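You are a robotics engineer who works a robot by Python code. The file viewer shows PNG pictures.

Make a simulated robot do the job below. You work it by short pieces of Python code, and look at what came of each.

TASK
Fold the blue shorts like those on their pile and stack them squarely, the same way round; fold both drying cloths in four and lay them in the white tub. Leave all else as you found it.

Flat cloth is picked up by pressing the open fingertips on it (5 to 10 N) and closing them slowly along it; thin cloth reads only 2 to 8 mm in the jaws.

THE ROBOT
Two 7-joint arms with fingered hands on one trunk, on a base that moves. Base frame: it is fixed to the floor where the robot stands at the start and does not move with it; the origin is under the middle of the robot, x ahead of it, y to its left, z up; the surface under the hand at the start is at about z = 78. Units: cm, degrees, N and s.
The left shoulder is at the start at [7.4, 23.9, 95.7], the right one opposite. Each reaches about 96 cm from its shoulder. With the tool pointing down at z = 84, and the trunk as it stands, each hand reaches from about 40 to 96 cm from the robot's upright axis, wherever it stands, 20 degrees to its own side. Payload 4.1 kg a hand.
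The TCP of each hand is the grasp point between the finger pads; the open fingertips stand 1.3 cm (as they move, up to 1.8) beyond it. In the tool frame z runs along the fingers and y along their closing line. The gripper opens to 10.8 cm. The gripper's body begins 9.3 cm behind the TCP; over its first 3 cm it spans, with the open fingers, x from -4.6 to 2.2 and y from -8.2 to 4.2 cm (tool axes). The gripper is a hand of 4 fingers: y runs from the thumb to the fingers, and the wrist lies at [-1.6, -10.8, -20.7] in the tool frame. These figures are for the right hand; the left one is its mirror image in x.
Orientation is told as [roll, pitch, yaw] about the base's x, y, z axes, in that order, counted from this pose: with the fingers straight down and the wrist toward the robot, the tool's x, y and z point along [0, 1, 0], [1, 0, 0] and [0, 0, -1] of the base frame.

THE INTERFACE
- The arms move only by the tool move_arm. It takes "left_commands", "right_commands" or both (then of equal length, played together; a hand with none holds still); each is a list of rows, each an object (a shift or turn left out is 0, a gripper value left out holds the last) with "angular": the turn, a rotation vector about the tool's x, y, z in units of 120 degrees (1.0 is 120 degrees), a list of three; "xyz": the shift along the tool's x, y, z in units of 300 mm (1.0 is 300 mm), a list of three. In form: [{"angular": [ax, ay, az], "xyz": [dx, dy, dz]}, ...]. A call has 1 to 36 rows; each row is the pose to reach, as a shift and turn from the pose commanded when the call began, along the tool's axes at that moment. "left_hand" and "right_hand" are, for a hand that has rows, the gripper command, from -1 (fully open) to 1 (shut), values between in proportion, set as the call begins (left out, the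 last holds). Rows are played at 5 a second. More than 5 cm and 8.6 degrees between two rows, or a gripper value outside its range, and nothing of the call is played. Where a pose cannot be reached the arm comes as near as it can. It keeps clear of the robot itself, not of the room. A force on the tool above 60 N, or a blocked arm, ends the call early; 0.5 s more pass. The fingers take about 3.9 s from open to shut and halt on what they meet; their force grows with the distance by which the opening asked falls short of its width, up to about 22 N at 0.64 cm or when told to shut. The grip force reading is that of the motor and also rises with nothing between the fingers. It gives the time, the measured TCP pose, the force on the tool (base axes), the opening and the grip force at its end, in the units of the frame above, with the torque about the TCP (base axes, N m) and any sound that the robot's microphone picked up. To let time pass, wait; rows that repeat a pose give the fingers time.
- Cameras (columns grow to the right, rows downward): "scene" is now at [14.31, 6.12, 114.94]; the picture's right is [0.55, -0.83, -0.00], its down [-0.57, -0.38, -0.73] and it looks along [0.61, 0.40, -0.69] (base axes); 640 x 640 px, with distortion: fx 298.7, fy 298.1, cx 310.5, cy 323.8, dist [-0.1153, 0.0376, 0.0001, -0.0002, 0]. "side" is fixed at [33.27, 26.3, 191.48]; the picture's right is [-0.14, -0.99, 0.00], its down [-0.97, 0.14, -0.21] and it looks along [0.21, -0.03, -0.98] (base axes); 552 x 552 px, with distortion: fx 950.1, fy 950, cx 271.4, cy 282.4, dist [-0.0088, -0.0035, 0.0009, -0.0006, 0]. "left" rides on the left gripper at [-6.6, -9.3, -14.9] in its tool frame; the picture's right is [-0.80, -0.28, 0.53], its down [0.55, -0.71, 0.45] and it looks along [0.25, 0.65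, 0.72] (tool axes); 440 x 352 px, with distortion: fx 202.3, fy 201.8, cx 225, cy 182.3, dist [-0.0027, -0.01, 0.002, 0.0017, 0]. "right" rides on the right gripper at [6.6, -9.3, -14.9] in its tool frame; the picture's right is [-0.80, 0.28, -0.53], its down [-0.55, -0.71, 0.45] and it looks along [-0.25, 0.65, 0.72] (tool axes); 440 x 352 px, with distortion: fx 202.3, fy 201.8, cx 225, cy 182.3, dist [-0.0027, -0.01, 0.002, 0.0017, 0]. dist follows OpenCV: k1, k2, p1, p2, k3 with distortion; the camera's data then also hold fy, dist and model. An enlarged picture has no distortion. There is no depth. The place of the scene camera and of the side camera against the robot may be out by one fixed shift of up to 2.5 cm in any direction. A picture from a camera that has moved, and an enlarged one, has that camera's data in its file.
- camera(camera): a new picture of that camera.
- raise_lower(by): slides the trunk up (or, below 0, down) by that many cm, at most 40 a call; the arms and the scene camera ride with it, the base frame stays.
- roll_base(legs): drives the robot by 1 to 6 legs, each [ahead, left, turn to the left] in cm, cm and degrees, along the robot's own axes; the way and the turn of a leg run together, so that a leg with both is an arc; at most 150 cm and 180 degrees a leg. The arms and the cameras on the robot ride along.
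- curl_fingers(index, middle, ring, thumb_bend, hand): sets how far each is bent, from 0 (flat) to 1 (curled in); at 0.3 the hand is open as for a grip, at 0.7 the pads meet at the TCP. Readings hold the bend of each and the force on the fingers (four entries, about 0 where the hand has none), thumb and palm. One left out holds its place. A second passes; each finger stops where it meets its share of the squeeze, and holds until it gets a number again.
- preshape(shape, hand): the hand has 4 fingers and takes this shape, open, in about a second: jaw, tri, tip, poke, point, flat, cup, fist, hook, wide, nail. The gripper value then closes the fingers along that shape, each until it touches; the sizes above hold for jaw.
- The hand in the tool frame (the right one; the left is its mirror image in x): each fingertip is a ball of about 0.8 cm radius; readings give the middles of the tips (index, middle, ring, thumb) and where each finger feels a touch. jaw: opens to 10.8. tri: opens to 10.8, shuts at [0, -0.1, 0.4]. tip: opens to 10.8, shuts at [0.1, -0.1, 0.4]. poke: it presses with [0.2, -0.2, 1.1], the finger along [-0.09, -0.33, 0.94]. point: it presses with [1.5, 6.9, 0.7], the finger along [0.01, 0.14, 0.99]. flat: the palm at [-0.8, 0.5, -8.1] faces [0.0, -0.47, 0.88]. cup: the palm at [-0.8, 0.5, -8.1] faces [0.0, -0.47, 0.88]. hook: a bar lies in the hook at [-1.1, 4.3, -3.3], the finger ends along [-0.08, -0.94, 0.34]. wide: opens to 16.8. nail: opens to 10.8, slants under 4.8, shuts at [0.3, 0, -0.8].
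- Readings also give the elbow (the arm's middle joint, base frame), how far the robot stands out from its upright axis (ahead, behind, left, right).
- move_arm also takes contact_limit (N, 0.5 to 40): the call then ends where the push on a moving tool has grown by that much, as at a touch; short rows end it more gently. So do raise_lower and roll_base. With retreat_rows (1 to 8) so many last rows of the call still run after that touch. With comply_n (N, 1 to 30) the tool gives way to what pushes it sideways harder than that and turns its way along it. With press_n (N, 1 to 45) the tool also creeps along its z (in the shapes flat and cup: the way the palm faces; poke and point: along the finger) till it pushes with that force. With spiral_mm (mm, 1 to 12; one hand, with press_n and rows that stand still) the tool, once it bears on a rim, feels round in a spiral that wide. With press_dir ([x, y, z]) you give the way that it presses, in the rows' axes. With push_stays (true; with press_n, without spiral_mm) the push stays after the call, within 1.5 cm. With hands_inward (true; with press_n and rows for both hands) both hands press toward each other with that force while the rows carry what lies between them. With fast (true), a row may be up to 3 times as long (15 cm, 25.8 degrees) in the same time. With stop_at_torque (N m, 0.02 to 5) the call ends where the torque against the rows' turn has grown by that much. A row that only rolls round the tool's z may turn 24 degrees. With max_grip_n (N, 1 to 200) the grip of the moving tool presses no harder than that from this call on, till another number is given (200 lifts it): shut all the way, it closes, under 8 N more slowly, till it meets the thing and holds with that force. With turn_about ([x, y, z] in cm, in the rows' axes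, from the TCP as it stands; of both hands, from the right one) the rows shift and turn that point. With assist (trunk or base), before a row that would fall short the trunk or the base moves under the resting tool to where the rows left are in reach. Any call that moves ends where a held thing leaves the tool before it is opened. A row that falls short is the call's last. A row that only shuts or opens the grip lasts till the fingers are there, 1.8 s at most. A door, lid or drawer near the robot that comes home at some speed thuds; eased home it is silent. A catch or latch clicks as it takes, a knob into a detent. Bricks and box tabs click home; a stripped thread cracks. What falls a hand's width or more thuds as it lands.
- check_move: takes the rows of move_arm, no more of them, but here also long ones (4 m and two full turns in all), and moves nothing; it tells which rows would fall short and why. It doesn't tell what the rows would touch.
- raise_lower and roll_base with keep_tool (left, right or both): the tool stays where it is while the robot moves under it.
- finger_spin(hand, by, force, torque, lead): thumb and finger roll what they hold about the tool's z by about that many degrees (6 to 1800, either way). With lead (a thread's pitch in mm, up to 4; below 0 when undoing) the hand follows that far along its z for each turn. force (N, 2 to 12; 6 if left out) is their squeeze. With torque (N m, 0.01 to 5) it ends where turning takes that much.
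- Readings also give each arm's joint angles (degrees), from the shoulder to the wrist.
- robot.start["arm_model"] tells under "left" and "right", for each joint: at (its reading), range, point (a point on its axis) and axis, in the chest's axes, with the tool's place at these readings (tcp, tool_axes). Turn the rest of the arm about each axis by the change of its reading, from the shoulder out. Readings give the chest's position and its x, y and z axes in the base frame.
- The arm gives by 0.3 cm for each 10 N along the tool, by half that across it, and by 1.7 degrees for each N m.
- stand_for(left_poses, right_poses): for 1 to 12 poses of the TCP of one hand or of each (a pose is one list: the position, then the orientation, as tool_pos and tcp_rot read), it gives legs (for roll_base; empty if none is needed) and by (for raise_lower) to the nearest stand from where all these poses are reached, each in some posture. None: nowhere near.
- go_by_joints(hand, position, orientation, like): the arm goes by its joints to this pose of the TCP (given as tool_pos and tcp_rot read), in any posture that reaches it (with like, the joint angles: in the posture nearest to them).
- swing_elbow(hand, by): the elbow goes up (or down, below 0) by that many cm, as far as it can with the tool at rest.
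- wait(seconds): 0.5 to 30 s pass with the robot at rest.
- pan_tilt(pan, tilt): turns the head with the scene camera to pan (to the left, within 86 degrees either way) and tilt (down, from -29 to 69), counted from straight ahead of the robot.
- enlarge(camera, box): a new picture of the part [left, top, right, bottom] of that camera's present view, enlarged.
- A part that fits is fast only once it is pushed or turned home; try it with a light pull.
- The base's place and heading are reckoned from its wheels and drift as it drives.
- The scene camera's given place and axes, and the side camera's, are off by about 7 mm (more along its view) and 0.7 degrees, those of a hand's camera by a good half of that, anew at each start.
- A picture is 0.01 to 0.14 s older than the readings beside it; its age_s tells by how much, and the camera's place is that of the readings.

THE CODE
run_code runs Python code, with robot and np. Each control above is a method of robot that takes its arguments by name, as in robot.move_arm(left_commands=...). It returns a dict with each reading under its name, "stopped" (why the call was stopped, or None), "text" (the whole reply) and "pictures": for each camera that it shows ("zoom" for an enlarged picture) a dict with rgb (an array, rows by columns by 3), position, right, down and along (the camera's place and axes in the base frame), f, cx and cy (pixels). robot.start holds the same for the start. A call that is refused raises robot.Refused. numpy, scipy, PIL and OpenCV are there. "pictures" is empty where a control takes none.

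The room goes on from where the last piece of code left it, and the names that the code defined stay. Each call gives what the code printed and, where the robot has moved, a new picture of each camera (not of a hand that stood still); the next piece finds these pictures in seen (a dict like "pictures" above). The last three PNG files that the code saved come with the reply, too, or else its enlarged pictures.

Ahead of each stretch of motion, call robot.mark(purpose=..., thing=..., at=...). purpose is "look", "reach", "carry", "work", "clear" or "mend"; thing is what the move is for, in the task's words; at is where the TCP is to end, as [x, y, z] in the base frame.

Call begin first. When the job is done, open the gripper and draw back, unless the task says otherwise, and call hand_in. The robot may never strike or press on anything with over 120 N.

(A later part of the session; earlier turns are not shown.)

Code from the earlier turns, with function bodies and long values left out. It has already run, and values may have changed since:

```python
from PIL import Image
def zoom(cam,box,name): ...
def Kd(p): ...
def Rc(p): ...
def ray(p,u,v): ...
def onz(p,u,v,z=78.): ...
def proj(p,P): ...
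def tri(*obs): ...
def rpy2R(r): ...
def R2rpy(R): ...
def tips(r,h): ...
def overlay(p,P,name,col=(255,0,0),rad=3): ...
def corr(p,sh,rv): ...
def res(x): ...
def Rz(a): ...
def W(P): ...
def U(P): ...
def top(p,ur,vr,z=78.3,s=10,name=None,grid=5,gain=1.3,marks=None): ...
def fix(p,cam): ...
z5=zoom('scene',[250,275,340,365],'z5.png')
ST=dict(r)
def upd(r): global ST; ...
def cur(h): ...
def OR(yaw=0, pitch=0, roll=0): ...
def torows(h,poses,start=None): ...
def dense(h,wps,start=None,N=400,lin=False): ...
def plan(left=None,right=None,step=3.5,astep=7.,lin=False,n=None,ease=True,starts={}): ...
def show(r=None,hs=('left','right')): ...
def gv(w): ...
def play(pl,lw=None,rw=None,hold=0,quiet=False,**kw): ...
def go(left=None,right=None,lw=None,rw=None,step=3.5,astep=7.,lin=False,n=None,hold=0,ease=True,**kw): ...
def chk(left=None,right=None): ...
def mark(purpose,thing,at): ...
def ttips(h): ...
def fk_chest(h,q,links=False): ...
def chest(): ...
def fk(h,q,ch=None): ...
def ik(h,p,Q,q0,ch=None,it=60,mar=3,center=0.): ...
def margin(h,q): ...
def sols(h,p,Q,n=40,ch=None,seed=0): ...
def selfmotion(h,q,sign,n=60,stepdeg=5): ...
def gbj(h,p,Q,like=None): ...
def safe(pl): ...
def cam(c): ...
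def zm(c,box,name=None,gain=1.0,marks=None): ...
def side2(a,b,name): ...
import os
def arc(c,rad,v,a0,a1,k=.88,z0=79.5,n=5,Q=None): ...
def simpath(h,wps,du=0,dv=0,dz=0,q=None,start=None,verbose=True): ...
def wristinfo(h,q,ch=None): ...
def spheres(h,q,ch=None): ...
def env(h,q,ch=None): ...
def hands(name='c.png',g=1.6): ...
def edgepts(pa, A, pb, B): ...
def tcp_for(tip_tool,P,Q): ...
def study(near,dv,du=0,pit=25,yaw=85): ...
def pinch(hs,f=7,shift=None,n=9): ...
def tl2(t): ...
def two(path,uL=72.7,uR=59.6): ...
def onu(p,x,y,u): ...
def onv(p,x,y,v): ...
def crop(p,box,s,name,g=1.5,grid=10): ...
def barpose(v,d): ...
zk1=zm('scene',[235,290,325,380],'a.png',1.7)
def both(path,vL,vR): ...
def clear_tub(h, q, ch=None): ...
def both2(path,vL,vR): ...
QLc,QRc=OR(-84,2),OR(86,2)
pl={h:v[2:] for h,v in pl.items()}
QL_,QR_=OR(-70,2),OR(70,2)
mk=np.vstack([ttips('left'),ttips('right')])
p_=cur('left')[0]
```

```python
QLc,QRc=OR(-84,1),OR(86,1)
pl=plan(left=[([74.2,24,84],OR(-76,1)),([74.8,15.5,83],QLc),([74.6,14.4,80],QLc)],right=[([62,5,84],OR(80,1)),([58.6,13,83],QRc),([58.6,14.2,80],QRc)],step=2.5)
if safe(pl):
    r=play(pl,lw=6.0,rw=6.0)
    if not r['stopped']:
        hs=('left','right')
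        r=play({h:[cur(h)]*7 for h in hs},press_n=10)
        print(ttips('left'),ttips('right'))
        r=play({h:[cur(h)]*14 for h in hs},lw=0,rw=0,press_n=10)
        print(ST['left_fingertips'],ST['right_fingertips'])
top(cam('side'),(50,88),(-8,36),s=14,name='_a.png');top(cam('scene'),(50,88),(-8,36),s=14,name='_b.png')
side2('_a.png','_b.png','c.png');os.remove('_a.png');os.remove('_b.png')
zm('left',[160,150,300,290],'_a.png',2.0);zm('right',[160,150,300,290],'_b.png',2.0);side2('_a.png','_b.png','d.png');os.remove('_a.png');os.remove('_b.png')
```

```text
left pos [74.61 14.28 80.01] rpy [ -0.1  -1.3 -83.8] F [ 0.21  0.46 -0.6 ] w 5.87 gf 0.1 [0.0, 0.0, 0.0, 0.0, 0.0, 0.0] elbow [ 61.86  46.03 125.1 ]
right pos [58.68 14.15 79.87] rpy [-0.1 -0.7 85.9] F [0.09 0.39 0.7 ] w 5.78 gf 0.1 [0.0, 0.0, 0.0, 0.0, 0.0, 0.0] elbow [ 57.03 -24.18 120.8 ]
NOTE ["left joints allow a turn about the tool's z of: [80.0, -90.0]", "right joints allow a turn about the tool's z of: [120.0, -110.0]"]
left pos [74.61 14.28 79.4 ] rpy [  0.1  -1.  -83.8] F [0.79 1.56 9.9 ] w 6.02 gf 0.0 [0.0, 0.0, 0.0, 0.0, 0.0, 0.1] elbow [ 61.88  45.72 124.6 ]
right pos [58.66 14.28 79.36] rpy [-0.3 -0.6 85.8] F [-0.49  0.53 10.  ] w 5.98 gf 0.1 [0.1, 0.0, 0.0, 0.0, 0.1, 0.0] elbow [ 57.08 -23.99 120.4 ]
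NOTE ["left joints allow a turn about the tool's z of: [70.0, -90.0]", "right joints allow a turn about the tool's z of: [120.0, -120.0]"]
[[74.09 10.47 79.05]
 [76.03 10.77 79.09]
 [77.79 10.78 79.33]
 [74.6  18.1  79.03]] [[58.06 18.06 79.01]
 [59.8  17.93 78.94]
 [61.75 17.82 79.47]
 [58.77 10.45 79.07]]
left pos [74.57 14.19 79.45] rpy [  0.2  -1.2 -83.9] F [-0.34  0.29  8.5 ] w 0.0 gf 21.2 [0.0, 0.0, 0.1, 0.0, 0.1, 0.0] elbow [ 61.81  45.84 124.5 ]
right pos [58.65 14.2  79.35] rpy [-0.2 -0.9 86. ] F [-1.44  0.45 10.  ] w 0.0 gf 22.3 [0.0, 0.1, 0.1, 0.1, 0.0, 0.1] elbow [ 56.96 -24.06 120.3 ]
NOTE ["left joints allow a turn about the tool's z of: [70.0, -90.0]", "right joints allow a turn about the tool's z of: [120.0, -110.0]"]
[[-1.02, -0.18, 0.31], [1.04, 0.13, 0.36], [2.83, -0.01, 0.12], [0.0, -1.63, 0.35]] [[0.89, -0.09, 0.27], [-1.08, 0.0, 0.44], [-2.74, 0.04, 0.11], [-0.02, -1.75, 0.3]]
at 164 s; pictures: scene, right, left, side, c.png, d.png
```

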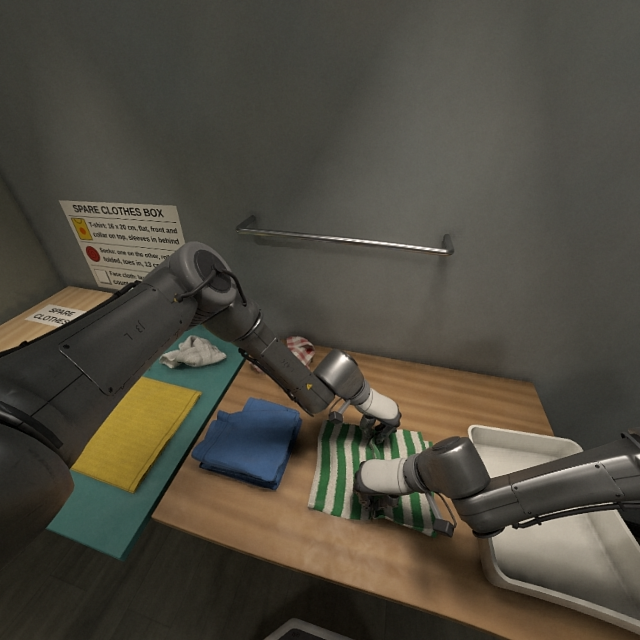

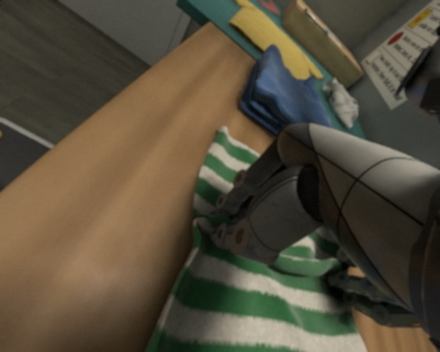

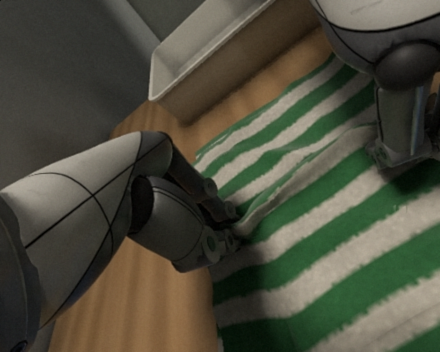

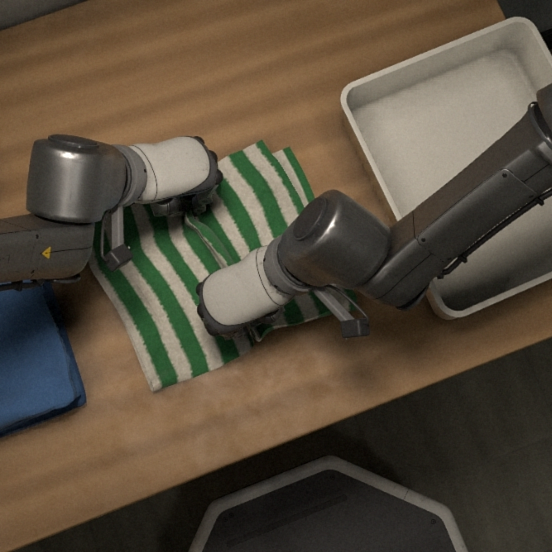

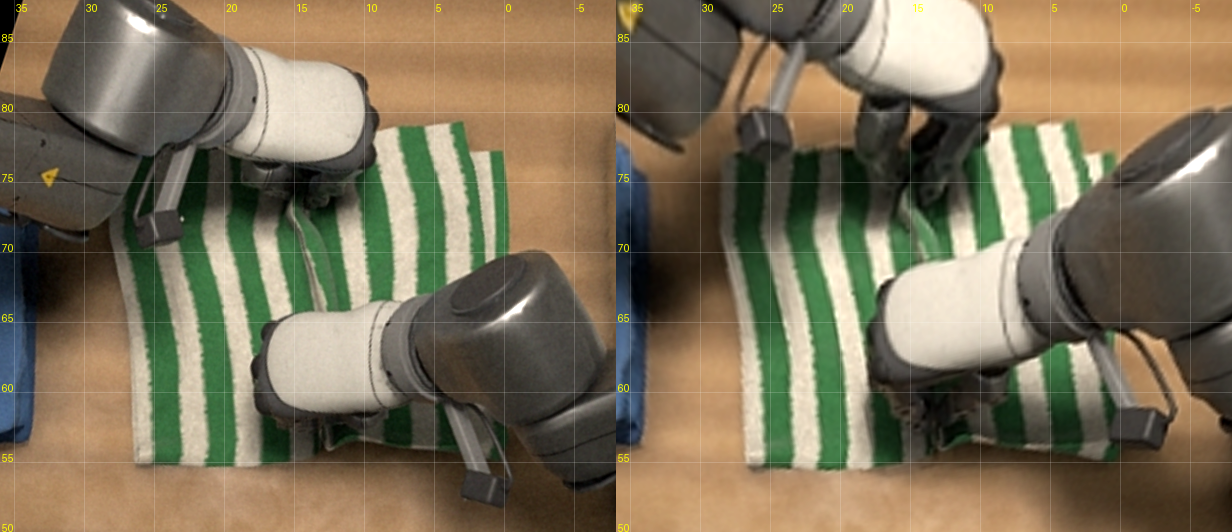

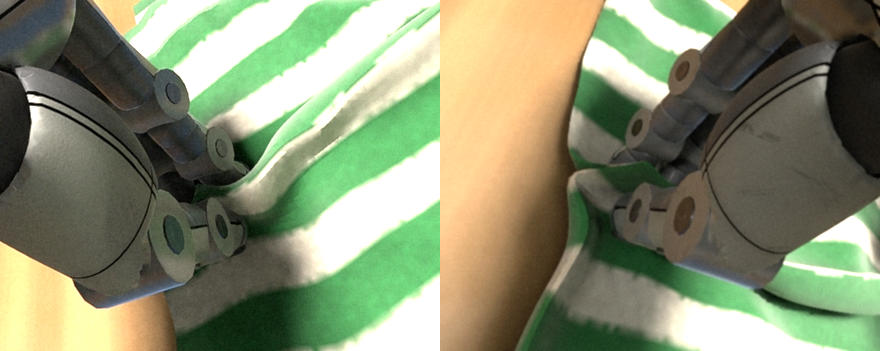

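```python
show()
mark('carry','striped drying cloth',[72.7,-24.5,81.5])
r=go(left=[([74.5,14.3,86.5],QLc)],right=[([58.6,14.2,86.5],QRc)],step=1.5)
print(ST['left_fingertips'],ST['right_fingertips'])
zm('scene',[280,360,500,580],'a.png',1.5)
```

```text
left pos [74.57 14.19 79.45] rpy [  0.2  -1.2 -83.9] F [-0.34  0.29  8.5 ] w 0.0 gf 21.2 [0.0, 0.0, 0.1, 0.0, 0.1, 0.0] elbow [ 61.81  45.84 124.5 ]
right pos [58.65 14.2  79.35] rpy [-0.2 -0.9 86. ] F [-1.44  0.45 10.  ] w 0.0 gf 22.3 [0.0, 0.1, 0.1, 0.1, 0.0, 0.1] elbow [ 56.96 -24.06 120.3 ]
left pos [74.54 14.39 86.02] rpy [  0.   -1.1 -83.9] F [-1.45 -0.06 -0.8 ] w 0.0 gf 22.5 [0.0, 0.0, 0.0, 0.1, 0.0, 0.0] elbow [ 62.02  46.71 130.8 ]
right pos [58.62 14.23 86.15] rpy [-0.1 -1.  85.9] F [ 1.24  0.01 -1.  ] w 0.0 gf 22.1 [0.0, 0.1, 0.0, 0.0, 0.1, 0.1] elbow [ 57.72 -24.76 126.5 ]
NOTE ["left joints allow a turn about the tool's z of: [180.0, -100.0]", "right joints allow a turn about the tool's z of: [130.0, -110.0]"]
[[-1.05, -0.07, 0.23], [1.05, 0.18, 0.48], [2.83, -0.01, 0.12], [0.0, -1.51, 0.29]] [[0.89, -0.09, 0.27], [-0.94, 0.04, 0.52], [-2.74, 0.04, 0.11], [0.02, -1.57, 0.37]]
at 167 s; pictures: scene, right, left, side, a.png
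```

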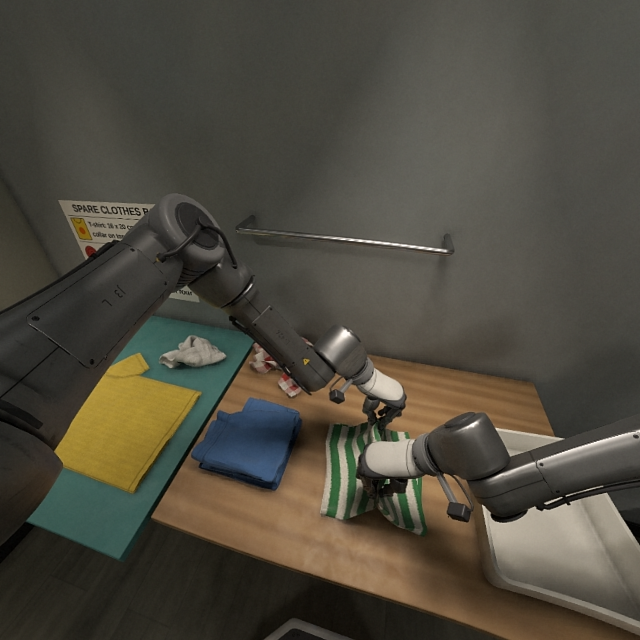

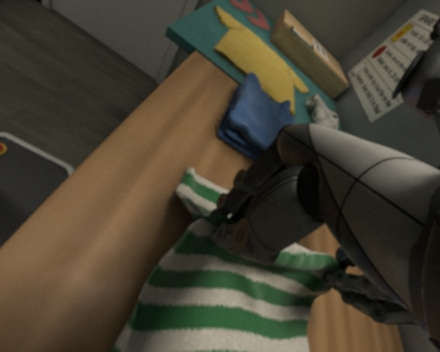

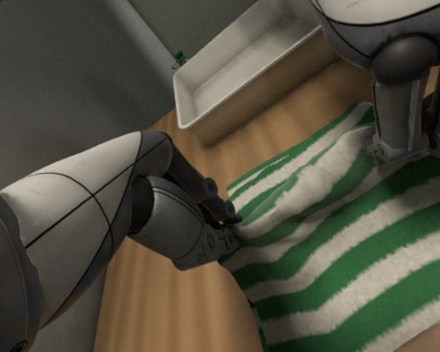

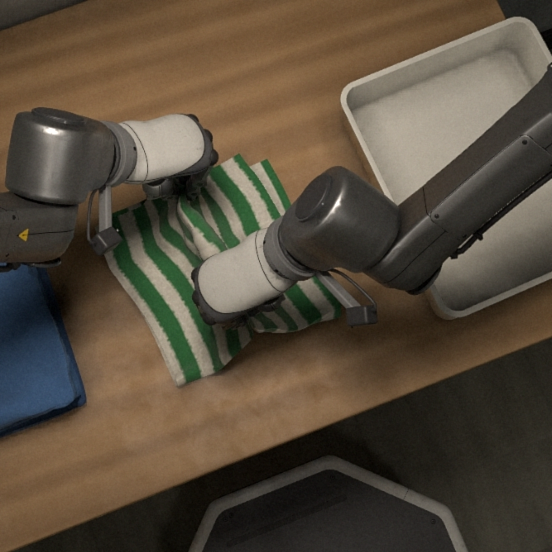

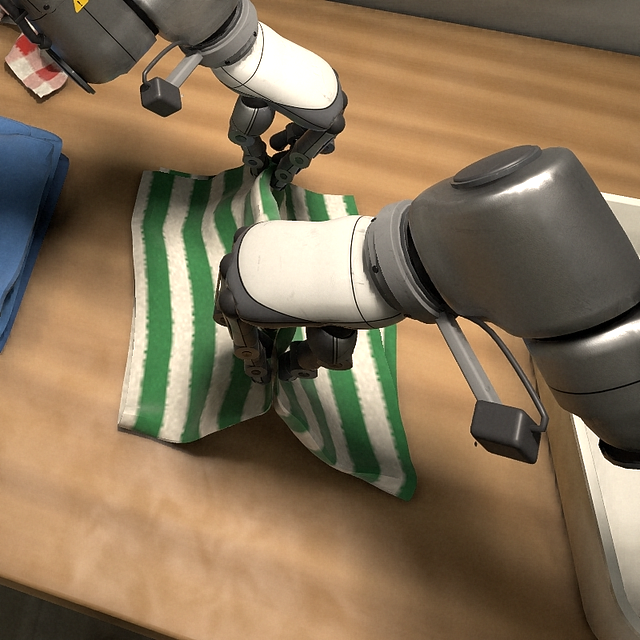

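```python
r=go(left=[([74.8,14.3,95],QLc)],right=[([58.6,14.2,95],QRc)],step=2)
r=upd(robot.roll_base(legs=[[-2,-16,0]]));show(r);print(ST['robot x, y, heading'],ST['left_joint angles'],ST['right_joint angles'])
zm('scene',[230,380,500,640],'a.png',1.5)
top(cam('scene'),(42,88),(-38,10),z=84.4,s=14,name='b.png',marks=np.vstack([ttips('left'),ttips('right')]))
```

```text
left pos [74.89 14.26 95.01] rpy [ -0.3  -0.9 -84.1] F [ 0.21  0.46 -0.4 ] w 0.0 gf 21.7 [0.1, 0.1, 0.0, 0.0, 0.1, 0.0] elbow [ 60.84  45.66 139.7 ]
right pos [58.55 14.18 94.97] rpy [ 0.4 -0.9 86.4] F [-1.02  0.04 -0.7 ] w 0.0 gf 21.8 [0.1, 0.0, 0.0, 0.0, 0.0, 0.0] elbow [ 57.35 -24.57 135.7 ]
NOTE ["left joints allow a turn about the tool's z of: [170.0, -100.0]", "right joints allow a turn about the tool's z of: [130.0, -110.0]"]
left pos [72.68 -2.1  95.  ] rpy [ -0.3  -0.9 -84.3] F [-0.91 -0.81  0.2 ] w 0.0 gf 21.9 [0.0, 0.0, 0.0, 0.0, 0.0, 0.0] elbow [ 58.76  29.29 139.69]
right pos [56.35 -2.16 94.97] rpy [ 0.4 -1.  86.2] F [0.65 0.15 0.8 ] w 0.0 gf 22.6 [0.1, 0.1, 0.0, 0.1, 0.1, 0.0] elbow [ 54.88 -40.84 135.7 ]
[12.36, 4.35, 13.3] [104.8, 32.8, -134.1, 99.3, 40.4, 11.0, 55.5] [93.5, 51.1, -123.7, 130.5, 23.5, -14.4, 54.7]
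at 171 s; pictures: scene, right, left, side, a.png, b.png
```

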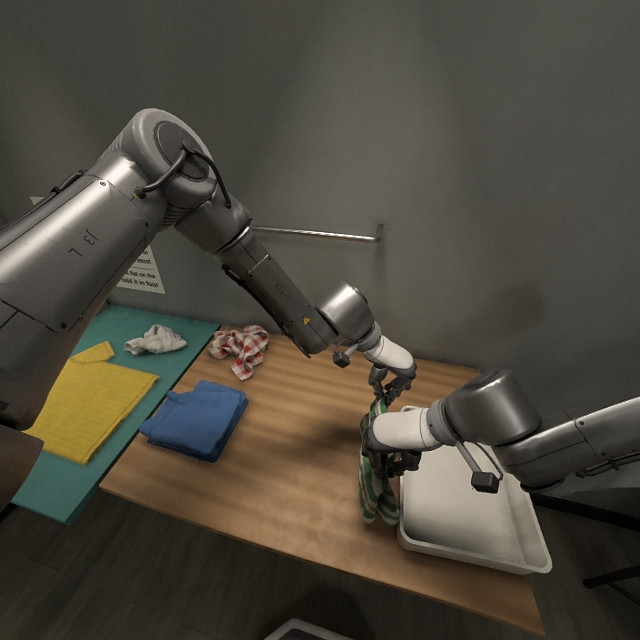

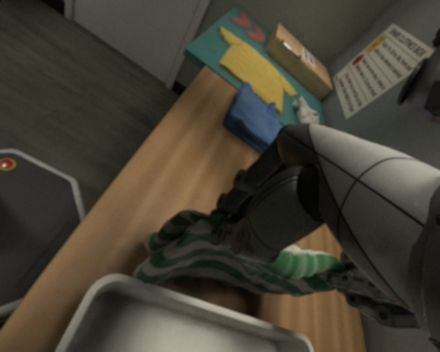

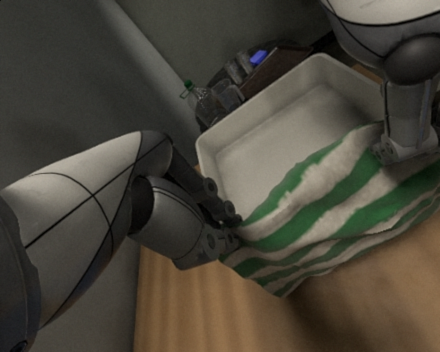

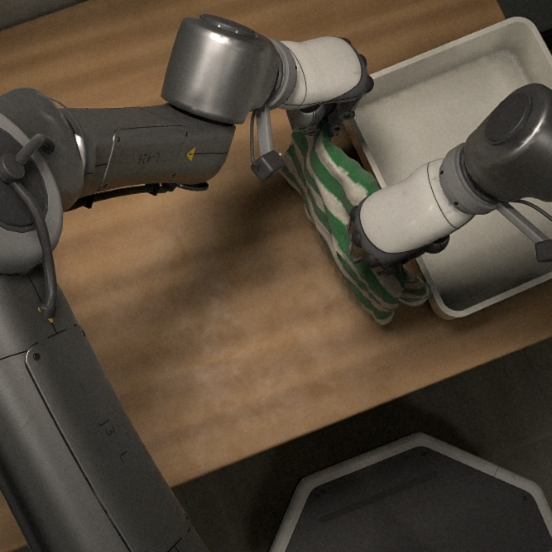

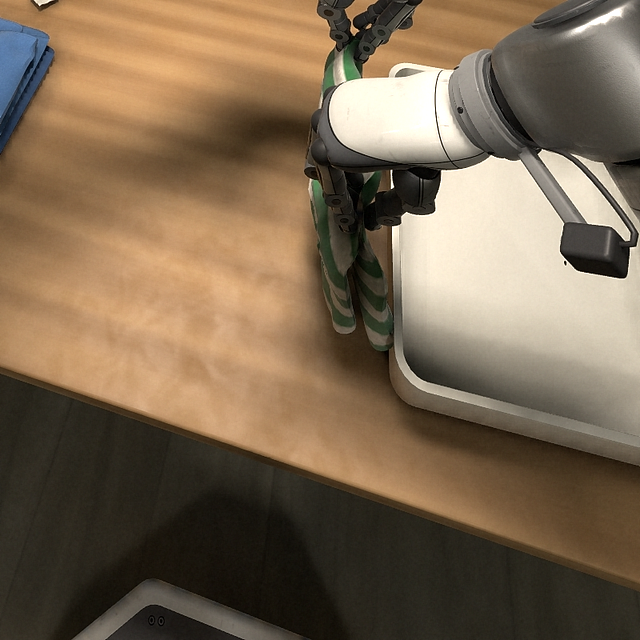

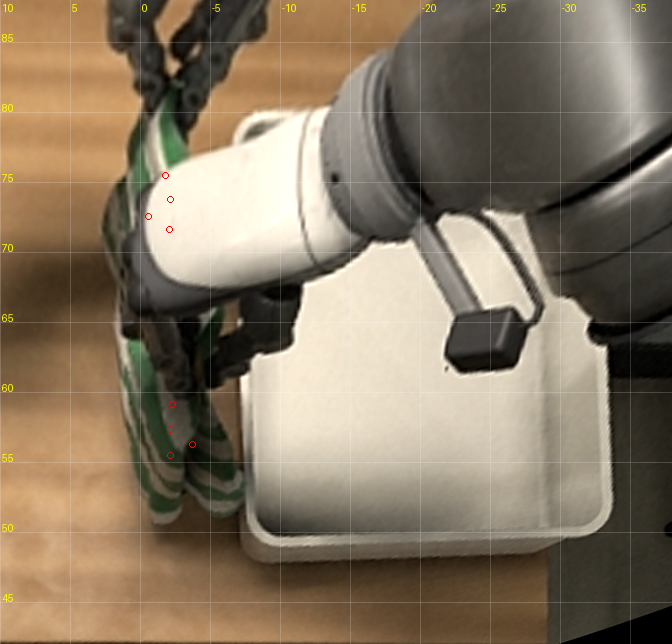

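```python
def two2(path,uL,uR):
    return dict(left=[([uL,v,z],OR(-85,-t)) for v,z,t in path],right=[([uR,v,z],OR(86,t)) for v,z,t in path])
pl=plan(**two2([(-7,94.5,4),(-12.5,92.5,8),(-17,89,10),(-21,85,8),(-24,81.5,5)],72.9,56.7),step=1.6)
if safe(pl): r=play(pl,contact_limit=None) if False else play(pl)
print(ST['left_joint angles'],ST['right_joint angles'],[clear_tub(h,ST[h+'_joint angles']) for h in('left','right')])
zm('scene',[370,380,600,610],'a.png',1.4)
top(cam('side'),(45,85),(-36,-2),z=79,s=18,name='b.png')
```

```text
left pos [ 72.91 -23.96  81.58] rpy [  0.1   5.  -85.2] F [-1.76 -0.91  0.2 ] w 0.0 gf 22.2 [0.0, 0.1, 0.0, 0.0, 0.0, 0.0] elbow [ 56.05   8.55 121.1 ]
right pos [ 56.69 -23.97  81.51] rpy [ 0.  -4.8 86.1] F [0.02 2.67 1.2 ] w 0.0 gf 21.8 [0.0, 0.0, 0.0, 0.1, 0.1, 0.0] elbow [ 44.43 -53.55 127.9 ]
NOTE ["left joints allow a turn about the tool's z of: [10.0, -20.0]", "right joints allow a turn about the tool's z of: [140.0, -110.0]"]
[87.9, -6.3, -136.4, 41.6, 4.1, 26.6, 105.9] [70.5, 70.3, -127.7, 112.4, 13.1, 11.6, 33.3] [np.float64(87.7), np.float64(87.3)]
at 179 s; pictures: scene, right, left, side, a.png, b.png
```

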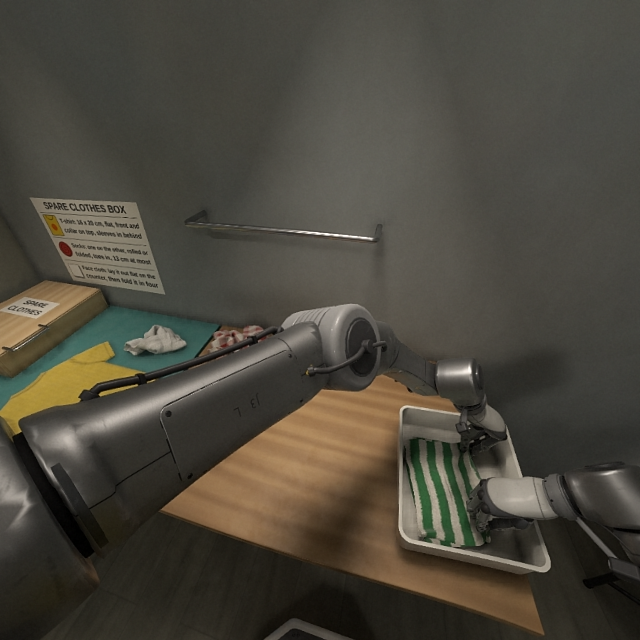

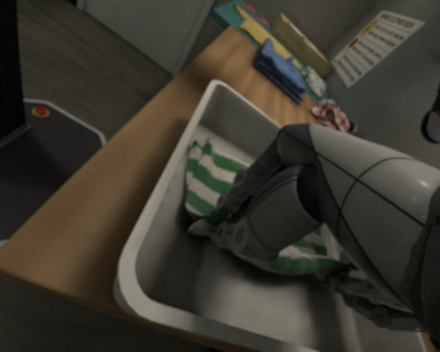

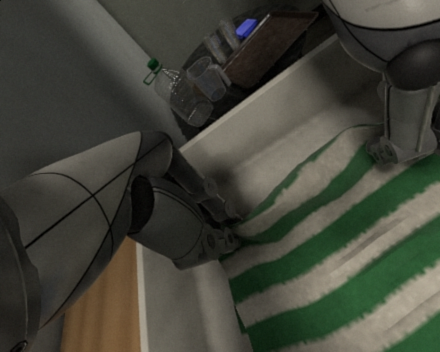

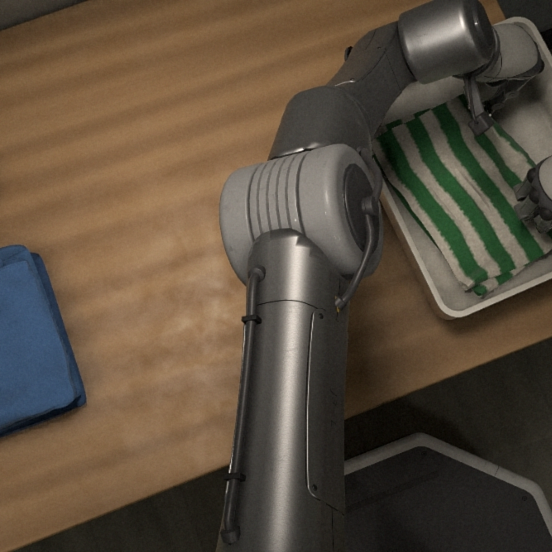

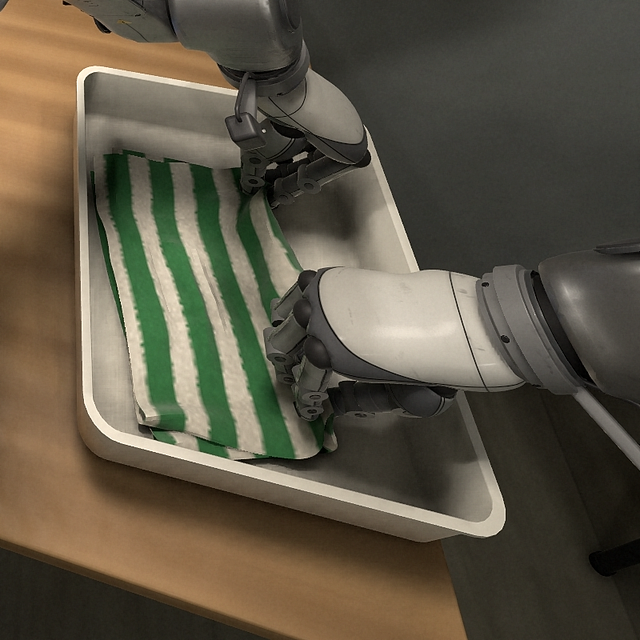

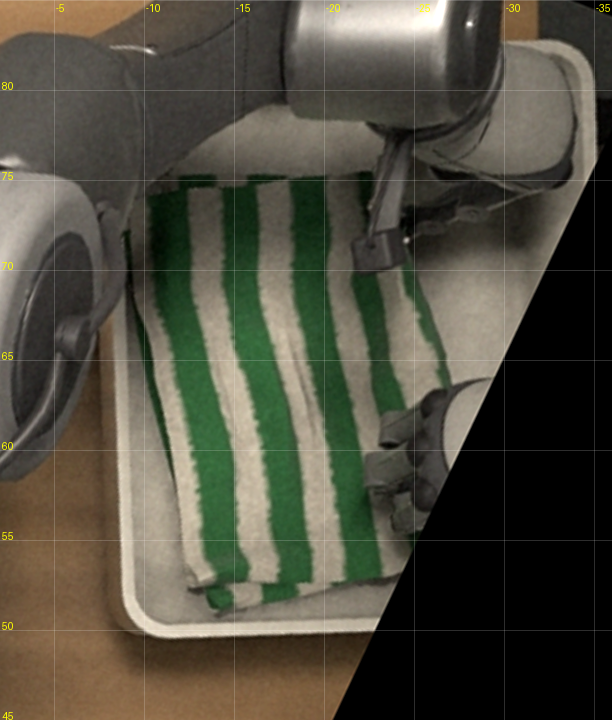

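```python
pl=plan(left=[([73.4,-25.3,80.9],OR(-85,-1))],right=[([57.3,-24.2,80.9],OR(86,5))],n=3,ease=False)
if safe(pl): r=play(pl)
mark('clear','striped drying cloth',[68,-15,97])
r=play({h:[cur(h)]*4 for h in('left','right')},lw=2.2,rw=2.2)
pl=plan(left=[([73.4,-25.5,83.5],OR(-85,-1)),([73,-24,90],OR(-80,0)),([72,-2,97],OR(-55,3))],right=[([57.3,-24.8,83.5],OR(86,5)),([57.5,-24.5,90],OR(80,5)),([62,-22,98],OR(55,8))],step=3)
if safe(pl): r=play(pl)
print(ST['left_joint angles'],ST['right_joint angles'])
zm('scene',[370,380,600,610],'a.png',1.4)
```

```text
left pos [ 73.42 -25.31  80.91] rpy [  0.1   1.1 -84.7] F [0.17 0.27 3.3 ] w 0.0 gf 22.2 [0.0, 0.0, 0.1, 0.1, 0.0, 0.0] elbow [ 55.43   9.01 118.  ]
right pos [ 57.25 -24.19  80.92] rpy [ 0.1 -4.8 86.1] F [-0.25  0.68  2.  ] w 0.0 gf 21.5 [0.0, 0.1, 0.0, 0.1, 0.0, 0.1] elbow [ 44.69 -53.31 127.51]
NOTE ["left joints allow a turn about the tool's z of: [0.0, -30.0]", "right joints allow a turn about the tool's z of: [140.0, -110.0]"]
left pos [ 73.45 -25.28  80.82] rpy [  0.1   1.1 -84.7] F [0.68 0.25 0.9 ] w 2.21 gf 0.1 [0.0, 0.0, 0.0, 0.0, 0.0, 0.1] elbow [ 55.46   9.11 117.9 ]
right pos [ 57.28 -24.2   80.89] rpy [ 0.1 -4.8 86.1] F [-0.18  0.97  1.  ] w 2.27 gf 0.1 [0.0, 0.0, 0.1, 0.1, 0.0, 0.1] elbow [ 44.69 -53.31 127.51]
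NOTE ["left joints allow a turn about the tool's z of: [0.0, -30.0]", "right joints allow a turn about the tool's z of: [140.0, -110.0]"]
left pos [71.95 -1.89 96.99] rpy [ -0.5  -2.8 -55.1] F [-0.73 -0.03 -0.4 ] w 2.2 gf 0.1 [0.1, 0.1, 0.0, 0.1, 0.1, 0.0] elbow [ 57.99  31.64 140.9 ]
right pos [ 62.01 -22.1   98.08] rpy [ 0.1 -8.4 54.7] F [-0.61  0.87  0.6 ] w 2.25 gf 0.0 [0.0, 0.0, 0.0, 0.0, 0.0, 0.0] elbow [ 37.02 -57.43 134.3 ]
NOTE ["left joints allow a turn about the tool's z of: [360.0, -90.0]", "right joints allow a turn about the tool's z of: [50.0, -360.0]"]
[105.8, 36.8, -133.0, 103.9, -11.3, -10.7, 129.2] [75.6, 86.4, -112.1, 133.0, 18.9, -11.6, 56.4]
at 185 s; pictures: scene, right, left, side, a.png
```

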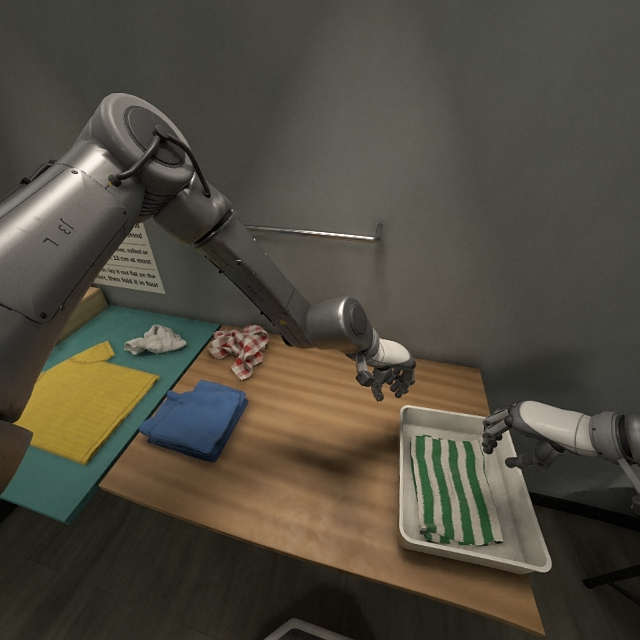

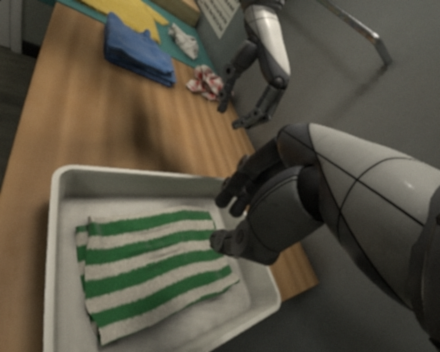

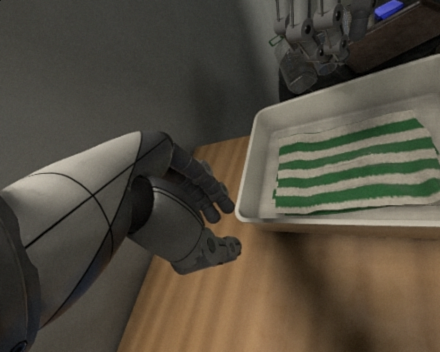

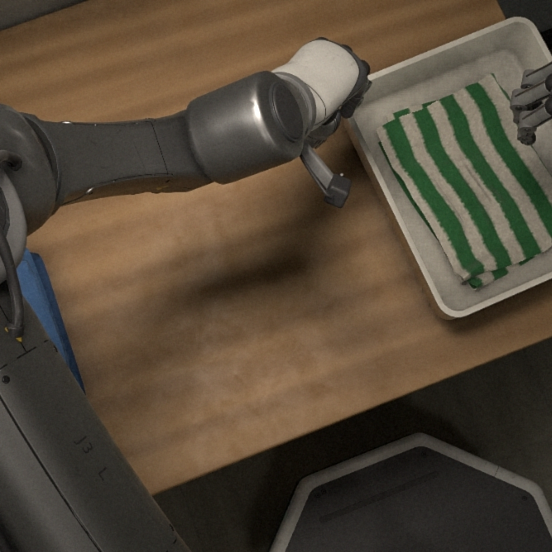

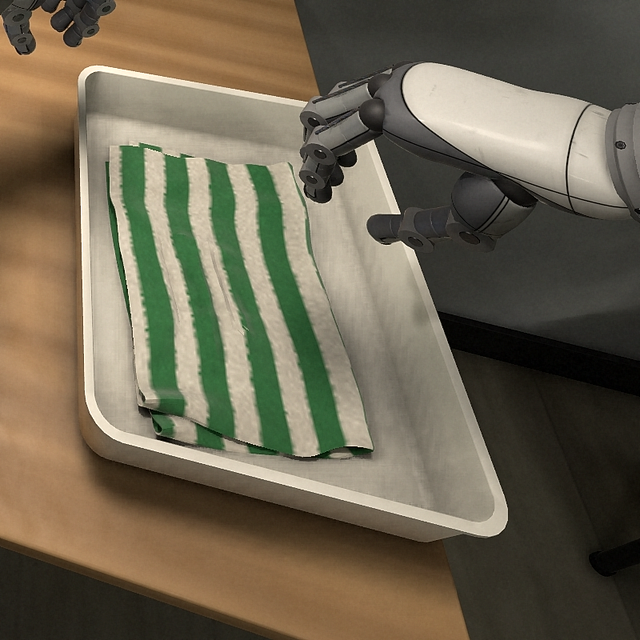

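```python
zk2=zm('scene',[198,312,278,392],'a.png',1.7)
z5f=fix(z5,'scene')
Image.fromarray(np.clip(zk1['rgb']*1.7,0,255).astype(np.uint8)).crop((40,90,620,570)).resize((1160,960),Image.LANCZOS).save('b.png')
print(U(zk2['position']),U(zk1['position']),U(z5f['position']))
```

```text
[ 29.64   3.76 145.88] [ 31.8   20.2  133.99] [ 21.31  20.28 134.1 ]
at 185 s; pictures: a.png, b.png
```

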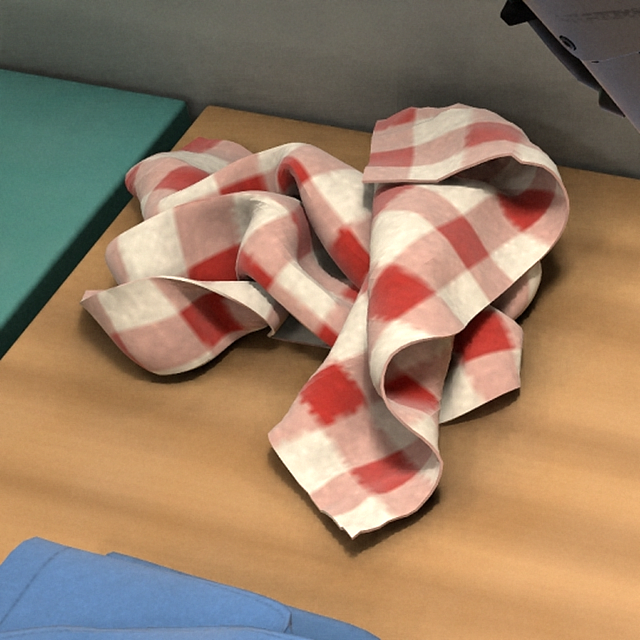

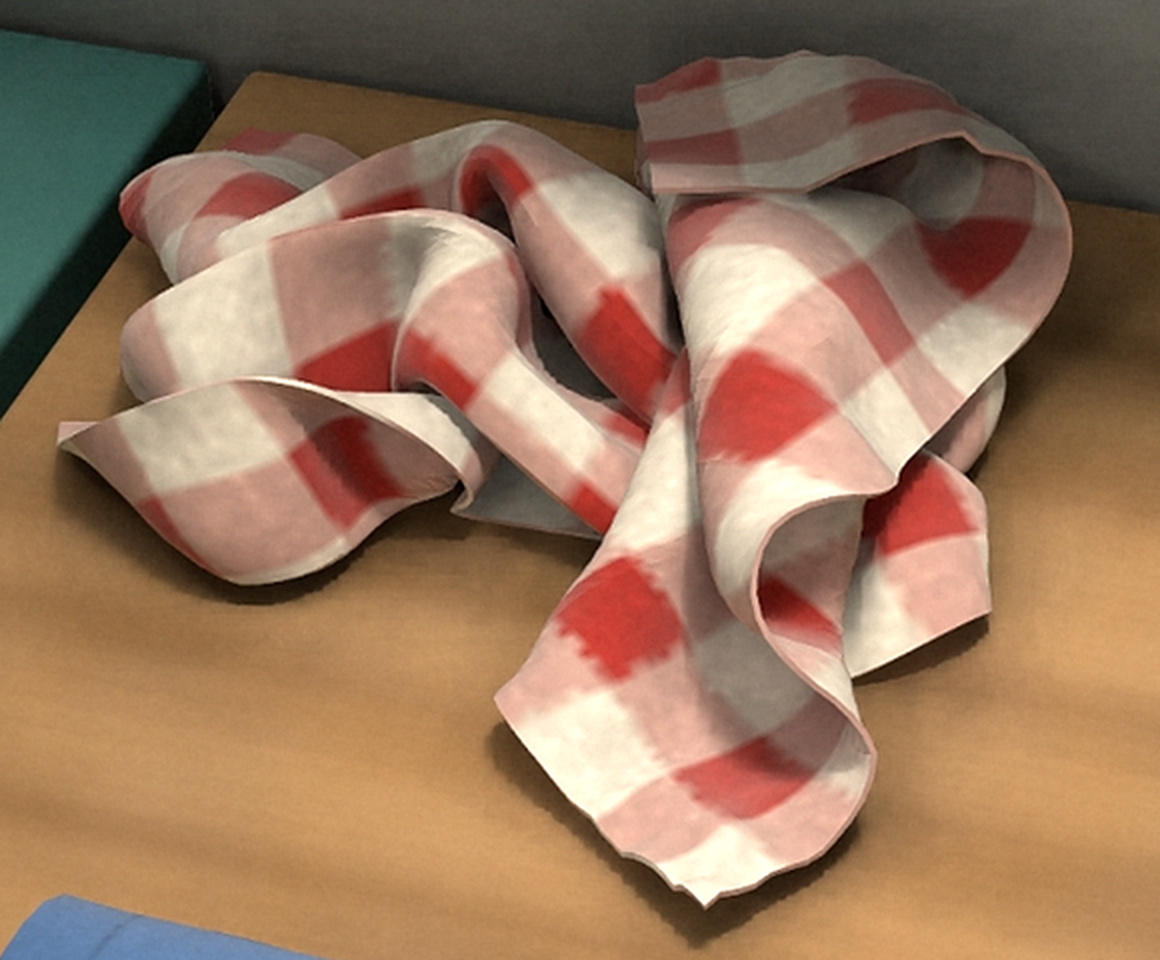

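```python
def k1(x,y): return (zk1,x/2+40,y/2+90)
for n,obs in [('B',[k1(707,905),(zk2,353,539),(z5f,368,472)]),('A',[k1(497,700),(zk2,268,435),(z5f,269,386)]),('C',[k1(651,191),(zk2,364,180),(z5f,335,162)]),('C2',[k1(637,88),(zk2,377,121),(z5f,322,124)]),
 ('kink',[k1(810,190),(zk2,440,181),(z5f,410,162)]),('arch',[k1(968,135),(zk2,512,154),(z5f,478,138)]),('curl',[k1(892,488),(zk2,464,329),(z5f,449,289)]),('D',[k1(58,430),(zk2,83,297),(z5f,60,277)]),('E',[k1(990,612),(zk2,520,387),(z5f,491,352)]),
 ('red1',[k1(737,400),(zk2,400,290),(z5f,386,252)]),('redB',[k1(620,618),(zk2,333,395),(z5f,325,350)])]:
    P,e=tri(*obs);print(n,U(P),e)
top(zk2,(76,108),(30,62),z=80,s=25,name='a.png',gain=1.7)
```

```text
B [82.08 38.77 78.18] [0.13, 0.19, 0.09]
A [86.01 44.25 78.4 ] [0.1, 0.16, 0.08]
C [97.18 44.67 82.49] [0.08, 0.16, 0.08]
C2 [103.52  47.29  80.28] [0.1, 0.15, 0.09]
kink [97.59 41.33 82.83] [0.12, 0.17, 0.05]
arch [98.96 38.48 83.78] [0.14, 0.13, 0.1]
curl [91.36 37.86 80.82] [0.05, 0.17, 0.12]
D [92.55 56.57 77.13] [0.15, 0.19, 0.06]
E [92.18 36.12 77.19] [0.09, 0.18, 0.1]
red1 [92.24 41.04 81.55] [0.28, 0.29, 0.14]
redB [88.34 42.5  78.87] [0.11, 0.21, 0.1]
at 185 s; pictures: a.png
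```

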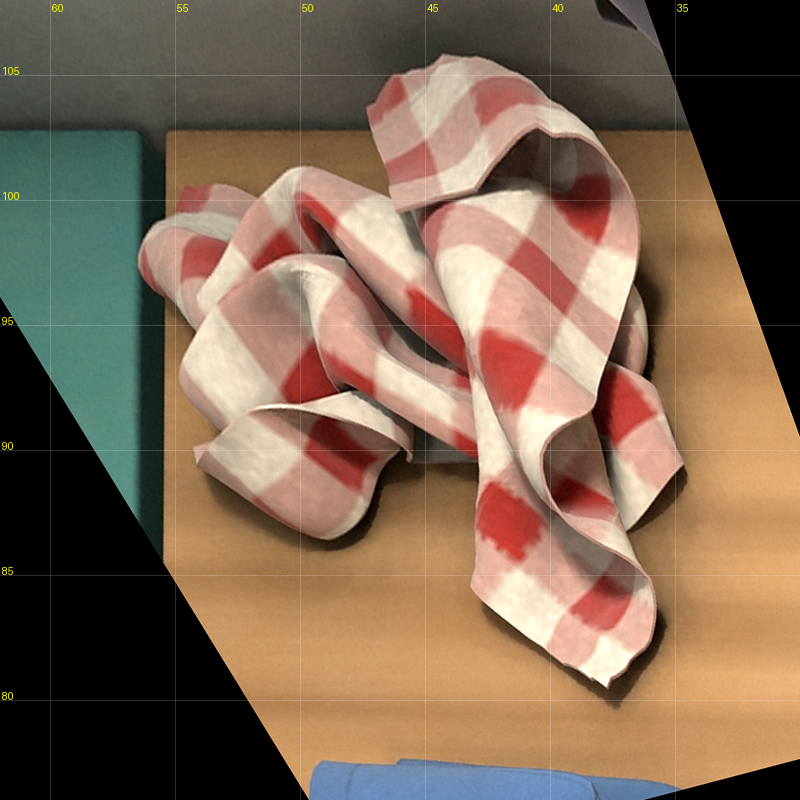

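```python
print(chest()[0],ST['robot x, y, heading'])
du,dv=-7,13
c,C=chest();ch=(c+np.array([du,dv,0]),C)
wl=[([80,30,95],OR(-25,5)),([83.5,40,79.5],OR(-10,2)),([78,34,105],OR(-10,25)),([68,22,138],OR(-15,50)),([55,28.5,126],OR(-15,35)),([86,28.5,98],OR(-15,10)),([56,28.5,80.5],OR(-15,20))]
q=simpath('left',wl,du,dv,start=(cur('left')[0]+np.array([du,dv,0]),cur('left')[1]),q=ST['left_joint angles'])
wr=[([60,5,105],OR(45,45)),([68,20,105],OR(45,60)),([55,-.5,126],OR(15,35)),([86,-.5,98],OR(15,10)),([56,-.5,80.5],OR(15,20))]
q=simpath('right',wr,du,dv,start=(cur('right')[0]+np.array([du,dv,0]),cur('right')[1]),q=ST['right_joint angles'])
```

```text
[ 13.23   0.76 127.46] [12.36, 4.36, 13.3]
    [80. 29. 95.] [ 63.  52. -76.  98.  45. -43.  49.] e 0.00 elbow [ 45.  60. 121.]
    [83. 40. 80.] [ 44.  38. -57.  70.  37. -41.  38.] e 0.00 elbow [ 41.  56. 107.]
    [ 78.  34. 104.] [ 36.  46. -40. 112.  15. -61.  53.] e 0.00 elbow [ 37.  61. 108.]
    [ 68.  22. 138.] [ 69.  52. -43. 135.  17. -84.  71.] e 0.00 elbow [ 47.  59. 126.]
    [ 55.  28. 126.] [  44.   29.  -19.  143.   19. -114.   45.] e 10.89 elbow [ 43.  51. 106.]
    [86. 28. 98.] [ 49.  32. -42.  86.  30. -62.  36.] e 0.00 elbow [ 45.  52. 109.]
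    [56. 28. 80.] [ -1.  34. -47. 117. -21. -48.  54.] e 0.00 elbow [15. 57. 95.]
left du -7 dv 13 dz 0 worst 10.89 margin 1
    [ 60.   4. 105.] [ 25.  60. -53. 131. -13. -23.  68.] e 0.00 elbow [ 28. -41. 110.]
    [ 68.  20. 105.] [ 25.  22. -46. 106. -26. -15.  57.] e 0.00 elbow [ 32. -21.  95.]
    [ 55.  -0. 126.] [  44.   22.  -19.  143.   14. -114.   39.] e 9.64 elbow [ 43. -20. 104.]
    [86. -0. 98.] [ 52.  34. -47.  86.  31. -60.  40.] e 0.00 elbow [ 45. -25. 110.]
    [56. -0. 80.] [  1.  34. -49. 117. -21. -50.  56.] e 0.00 elbow [ 16. -30.  94.]
right du -7 dv 13 dz 0 worst 12.05 margin 1
at 185 s; pictures: none, as the robot has not moved
```

```python
mark('reach','checked drying cloth',[83.3,39.8,80])
r=upd(robot.roll_base(legs=[[-5,13,0]]));show(r);print(ST['robot x, y, heading'])
QB=OR(-8,1)
pl=plan(left=[([76,28,96],OR(-30,5)),([82,39.5,87],QB)],step=3.5)
if safe(pl): r=play(pl,lw=5.2)
print(ST['left_joint angles'],env('left',ST['left_joint angles']))
zl=zm('left',[150,120,370,320],'a.png',1.9)
top(cam('left'),(74,104),(26,56),z=78.6,s=25,name='b.png',gain=1.9,marks=ttips('left'))
```

```text
left pos [66.78 11.34 96.97] rpy [ -0.5  -2.8 -55. ] F [-0.34  0.29 -0.1 ] w 2.2 gf 0.0 [0.0, 0.0, 0.0, 0.0, 0.0, 0.0] elbow [ 52.83  44.81 140.9 ]
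right pos [56.89 -8.86 98.07] rpy [ 0.1 -8.4 54.8] F [ 0.8   0.32 -0.2 ] w 2.25 gf 0.0 [0.0, 0.1, 0.0, 0.0, 0.0, 0.0] elbow [ 32.07 -44.21 134.3 ]
[4.03, 15.67, 13.1]
left pos [82.01 39.53 86.96] rpy [-0.1 -1.2 -8. ] F [ 0.46  0.2  -0.1 ] w 4.96 gf 0.0 [0.0, 0.0, 0.0, 0.1, 0.0, 0.0] elbow [ 50.61  55.31 132.  ]
NOTE ["left joints allow a turn about the tool's z of: [80.0, -130.0]"]
[88.8, 48.6, -136.4, 84.6, 11.5, -17.0, 126.1] umax 84 zmin 93
at 190 s; pictures: scene, right, left, side, a.png, b.png
```

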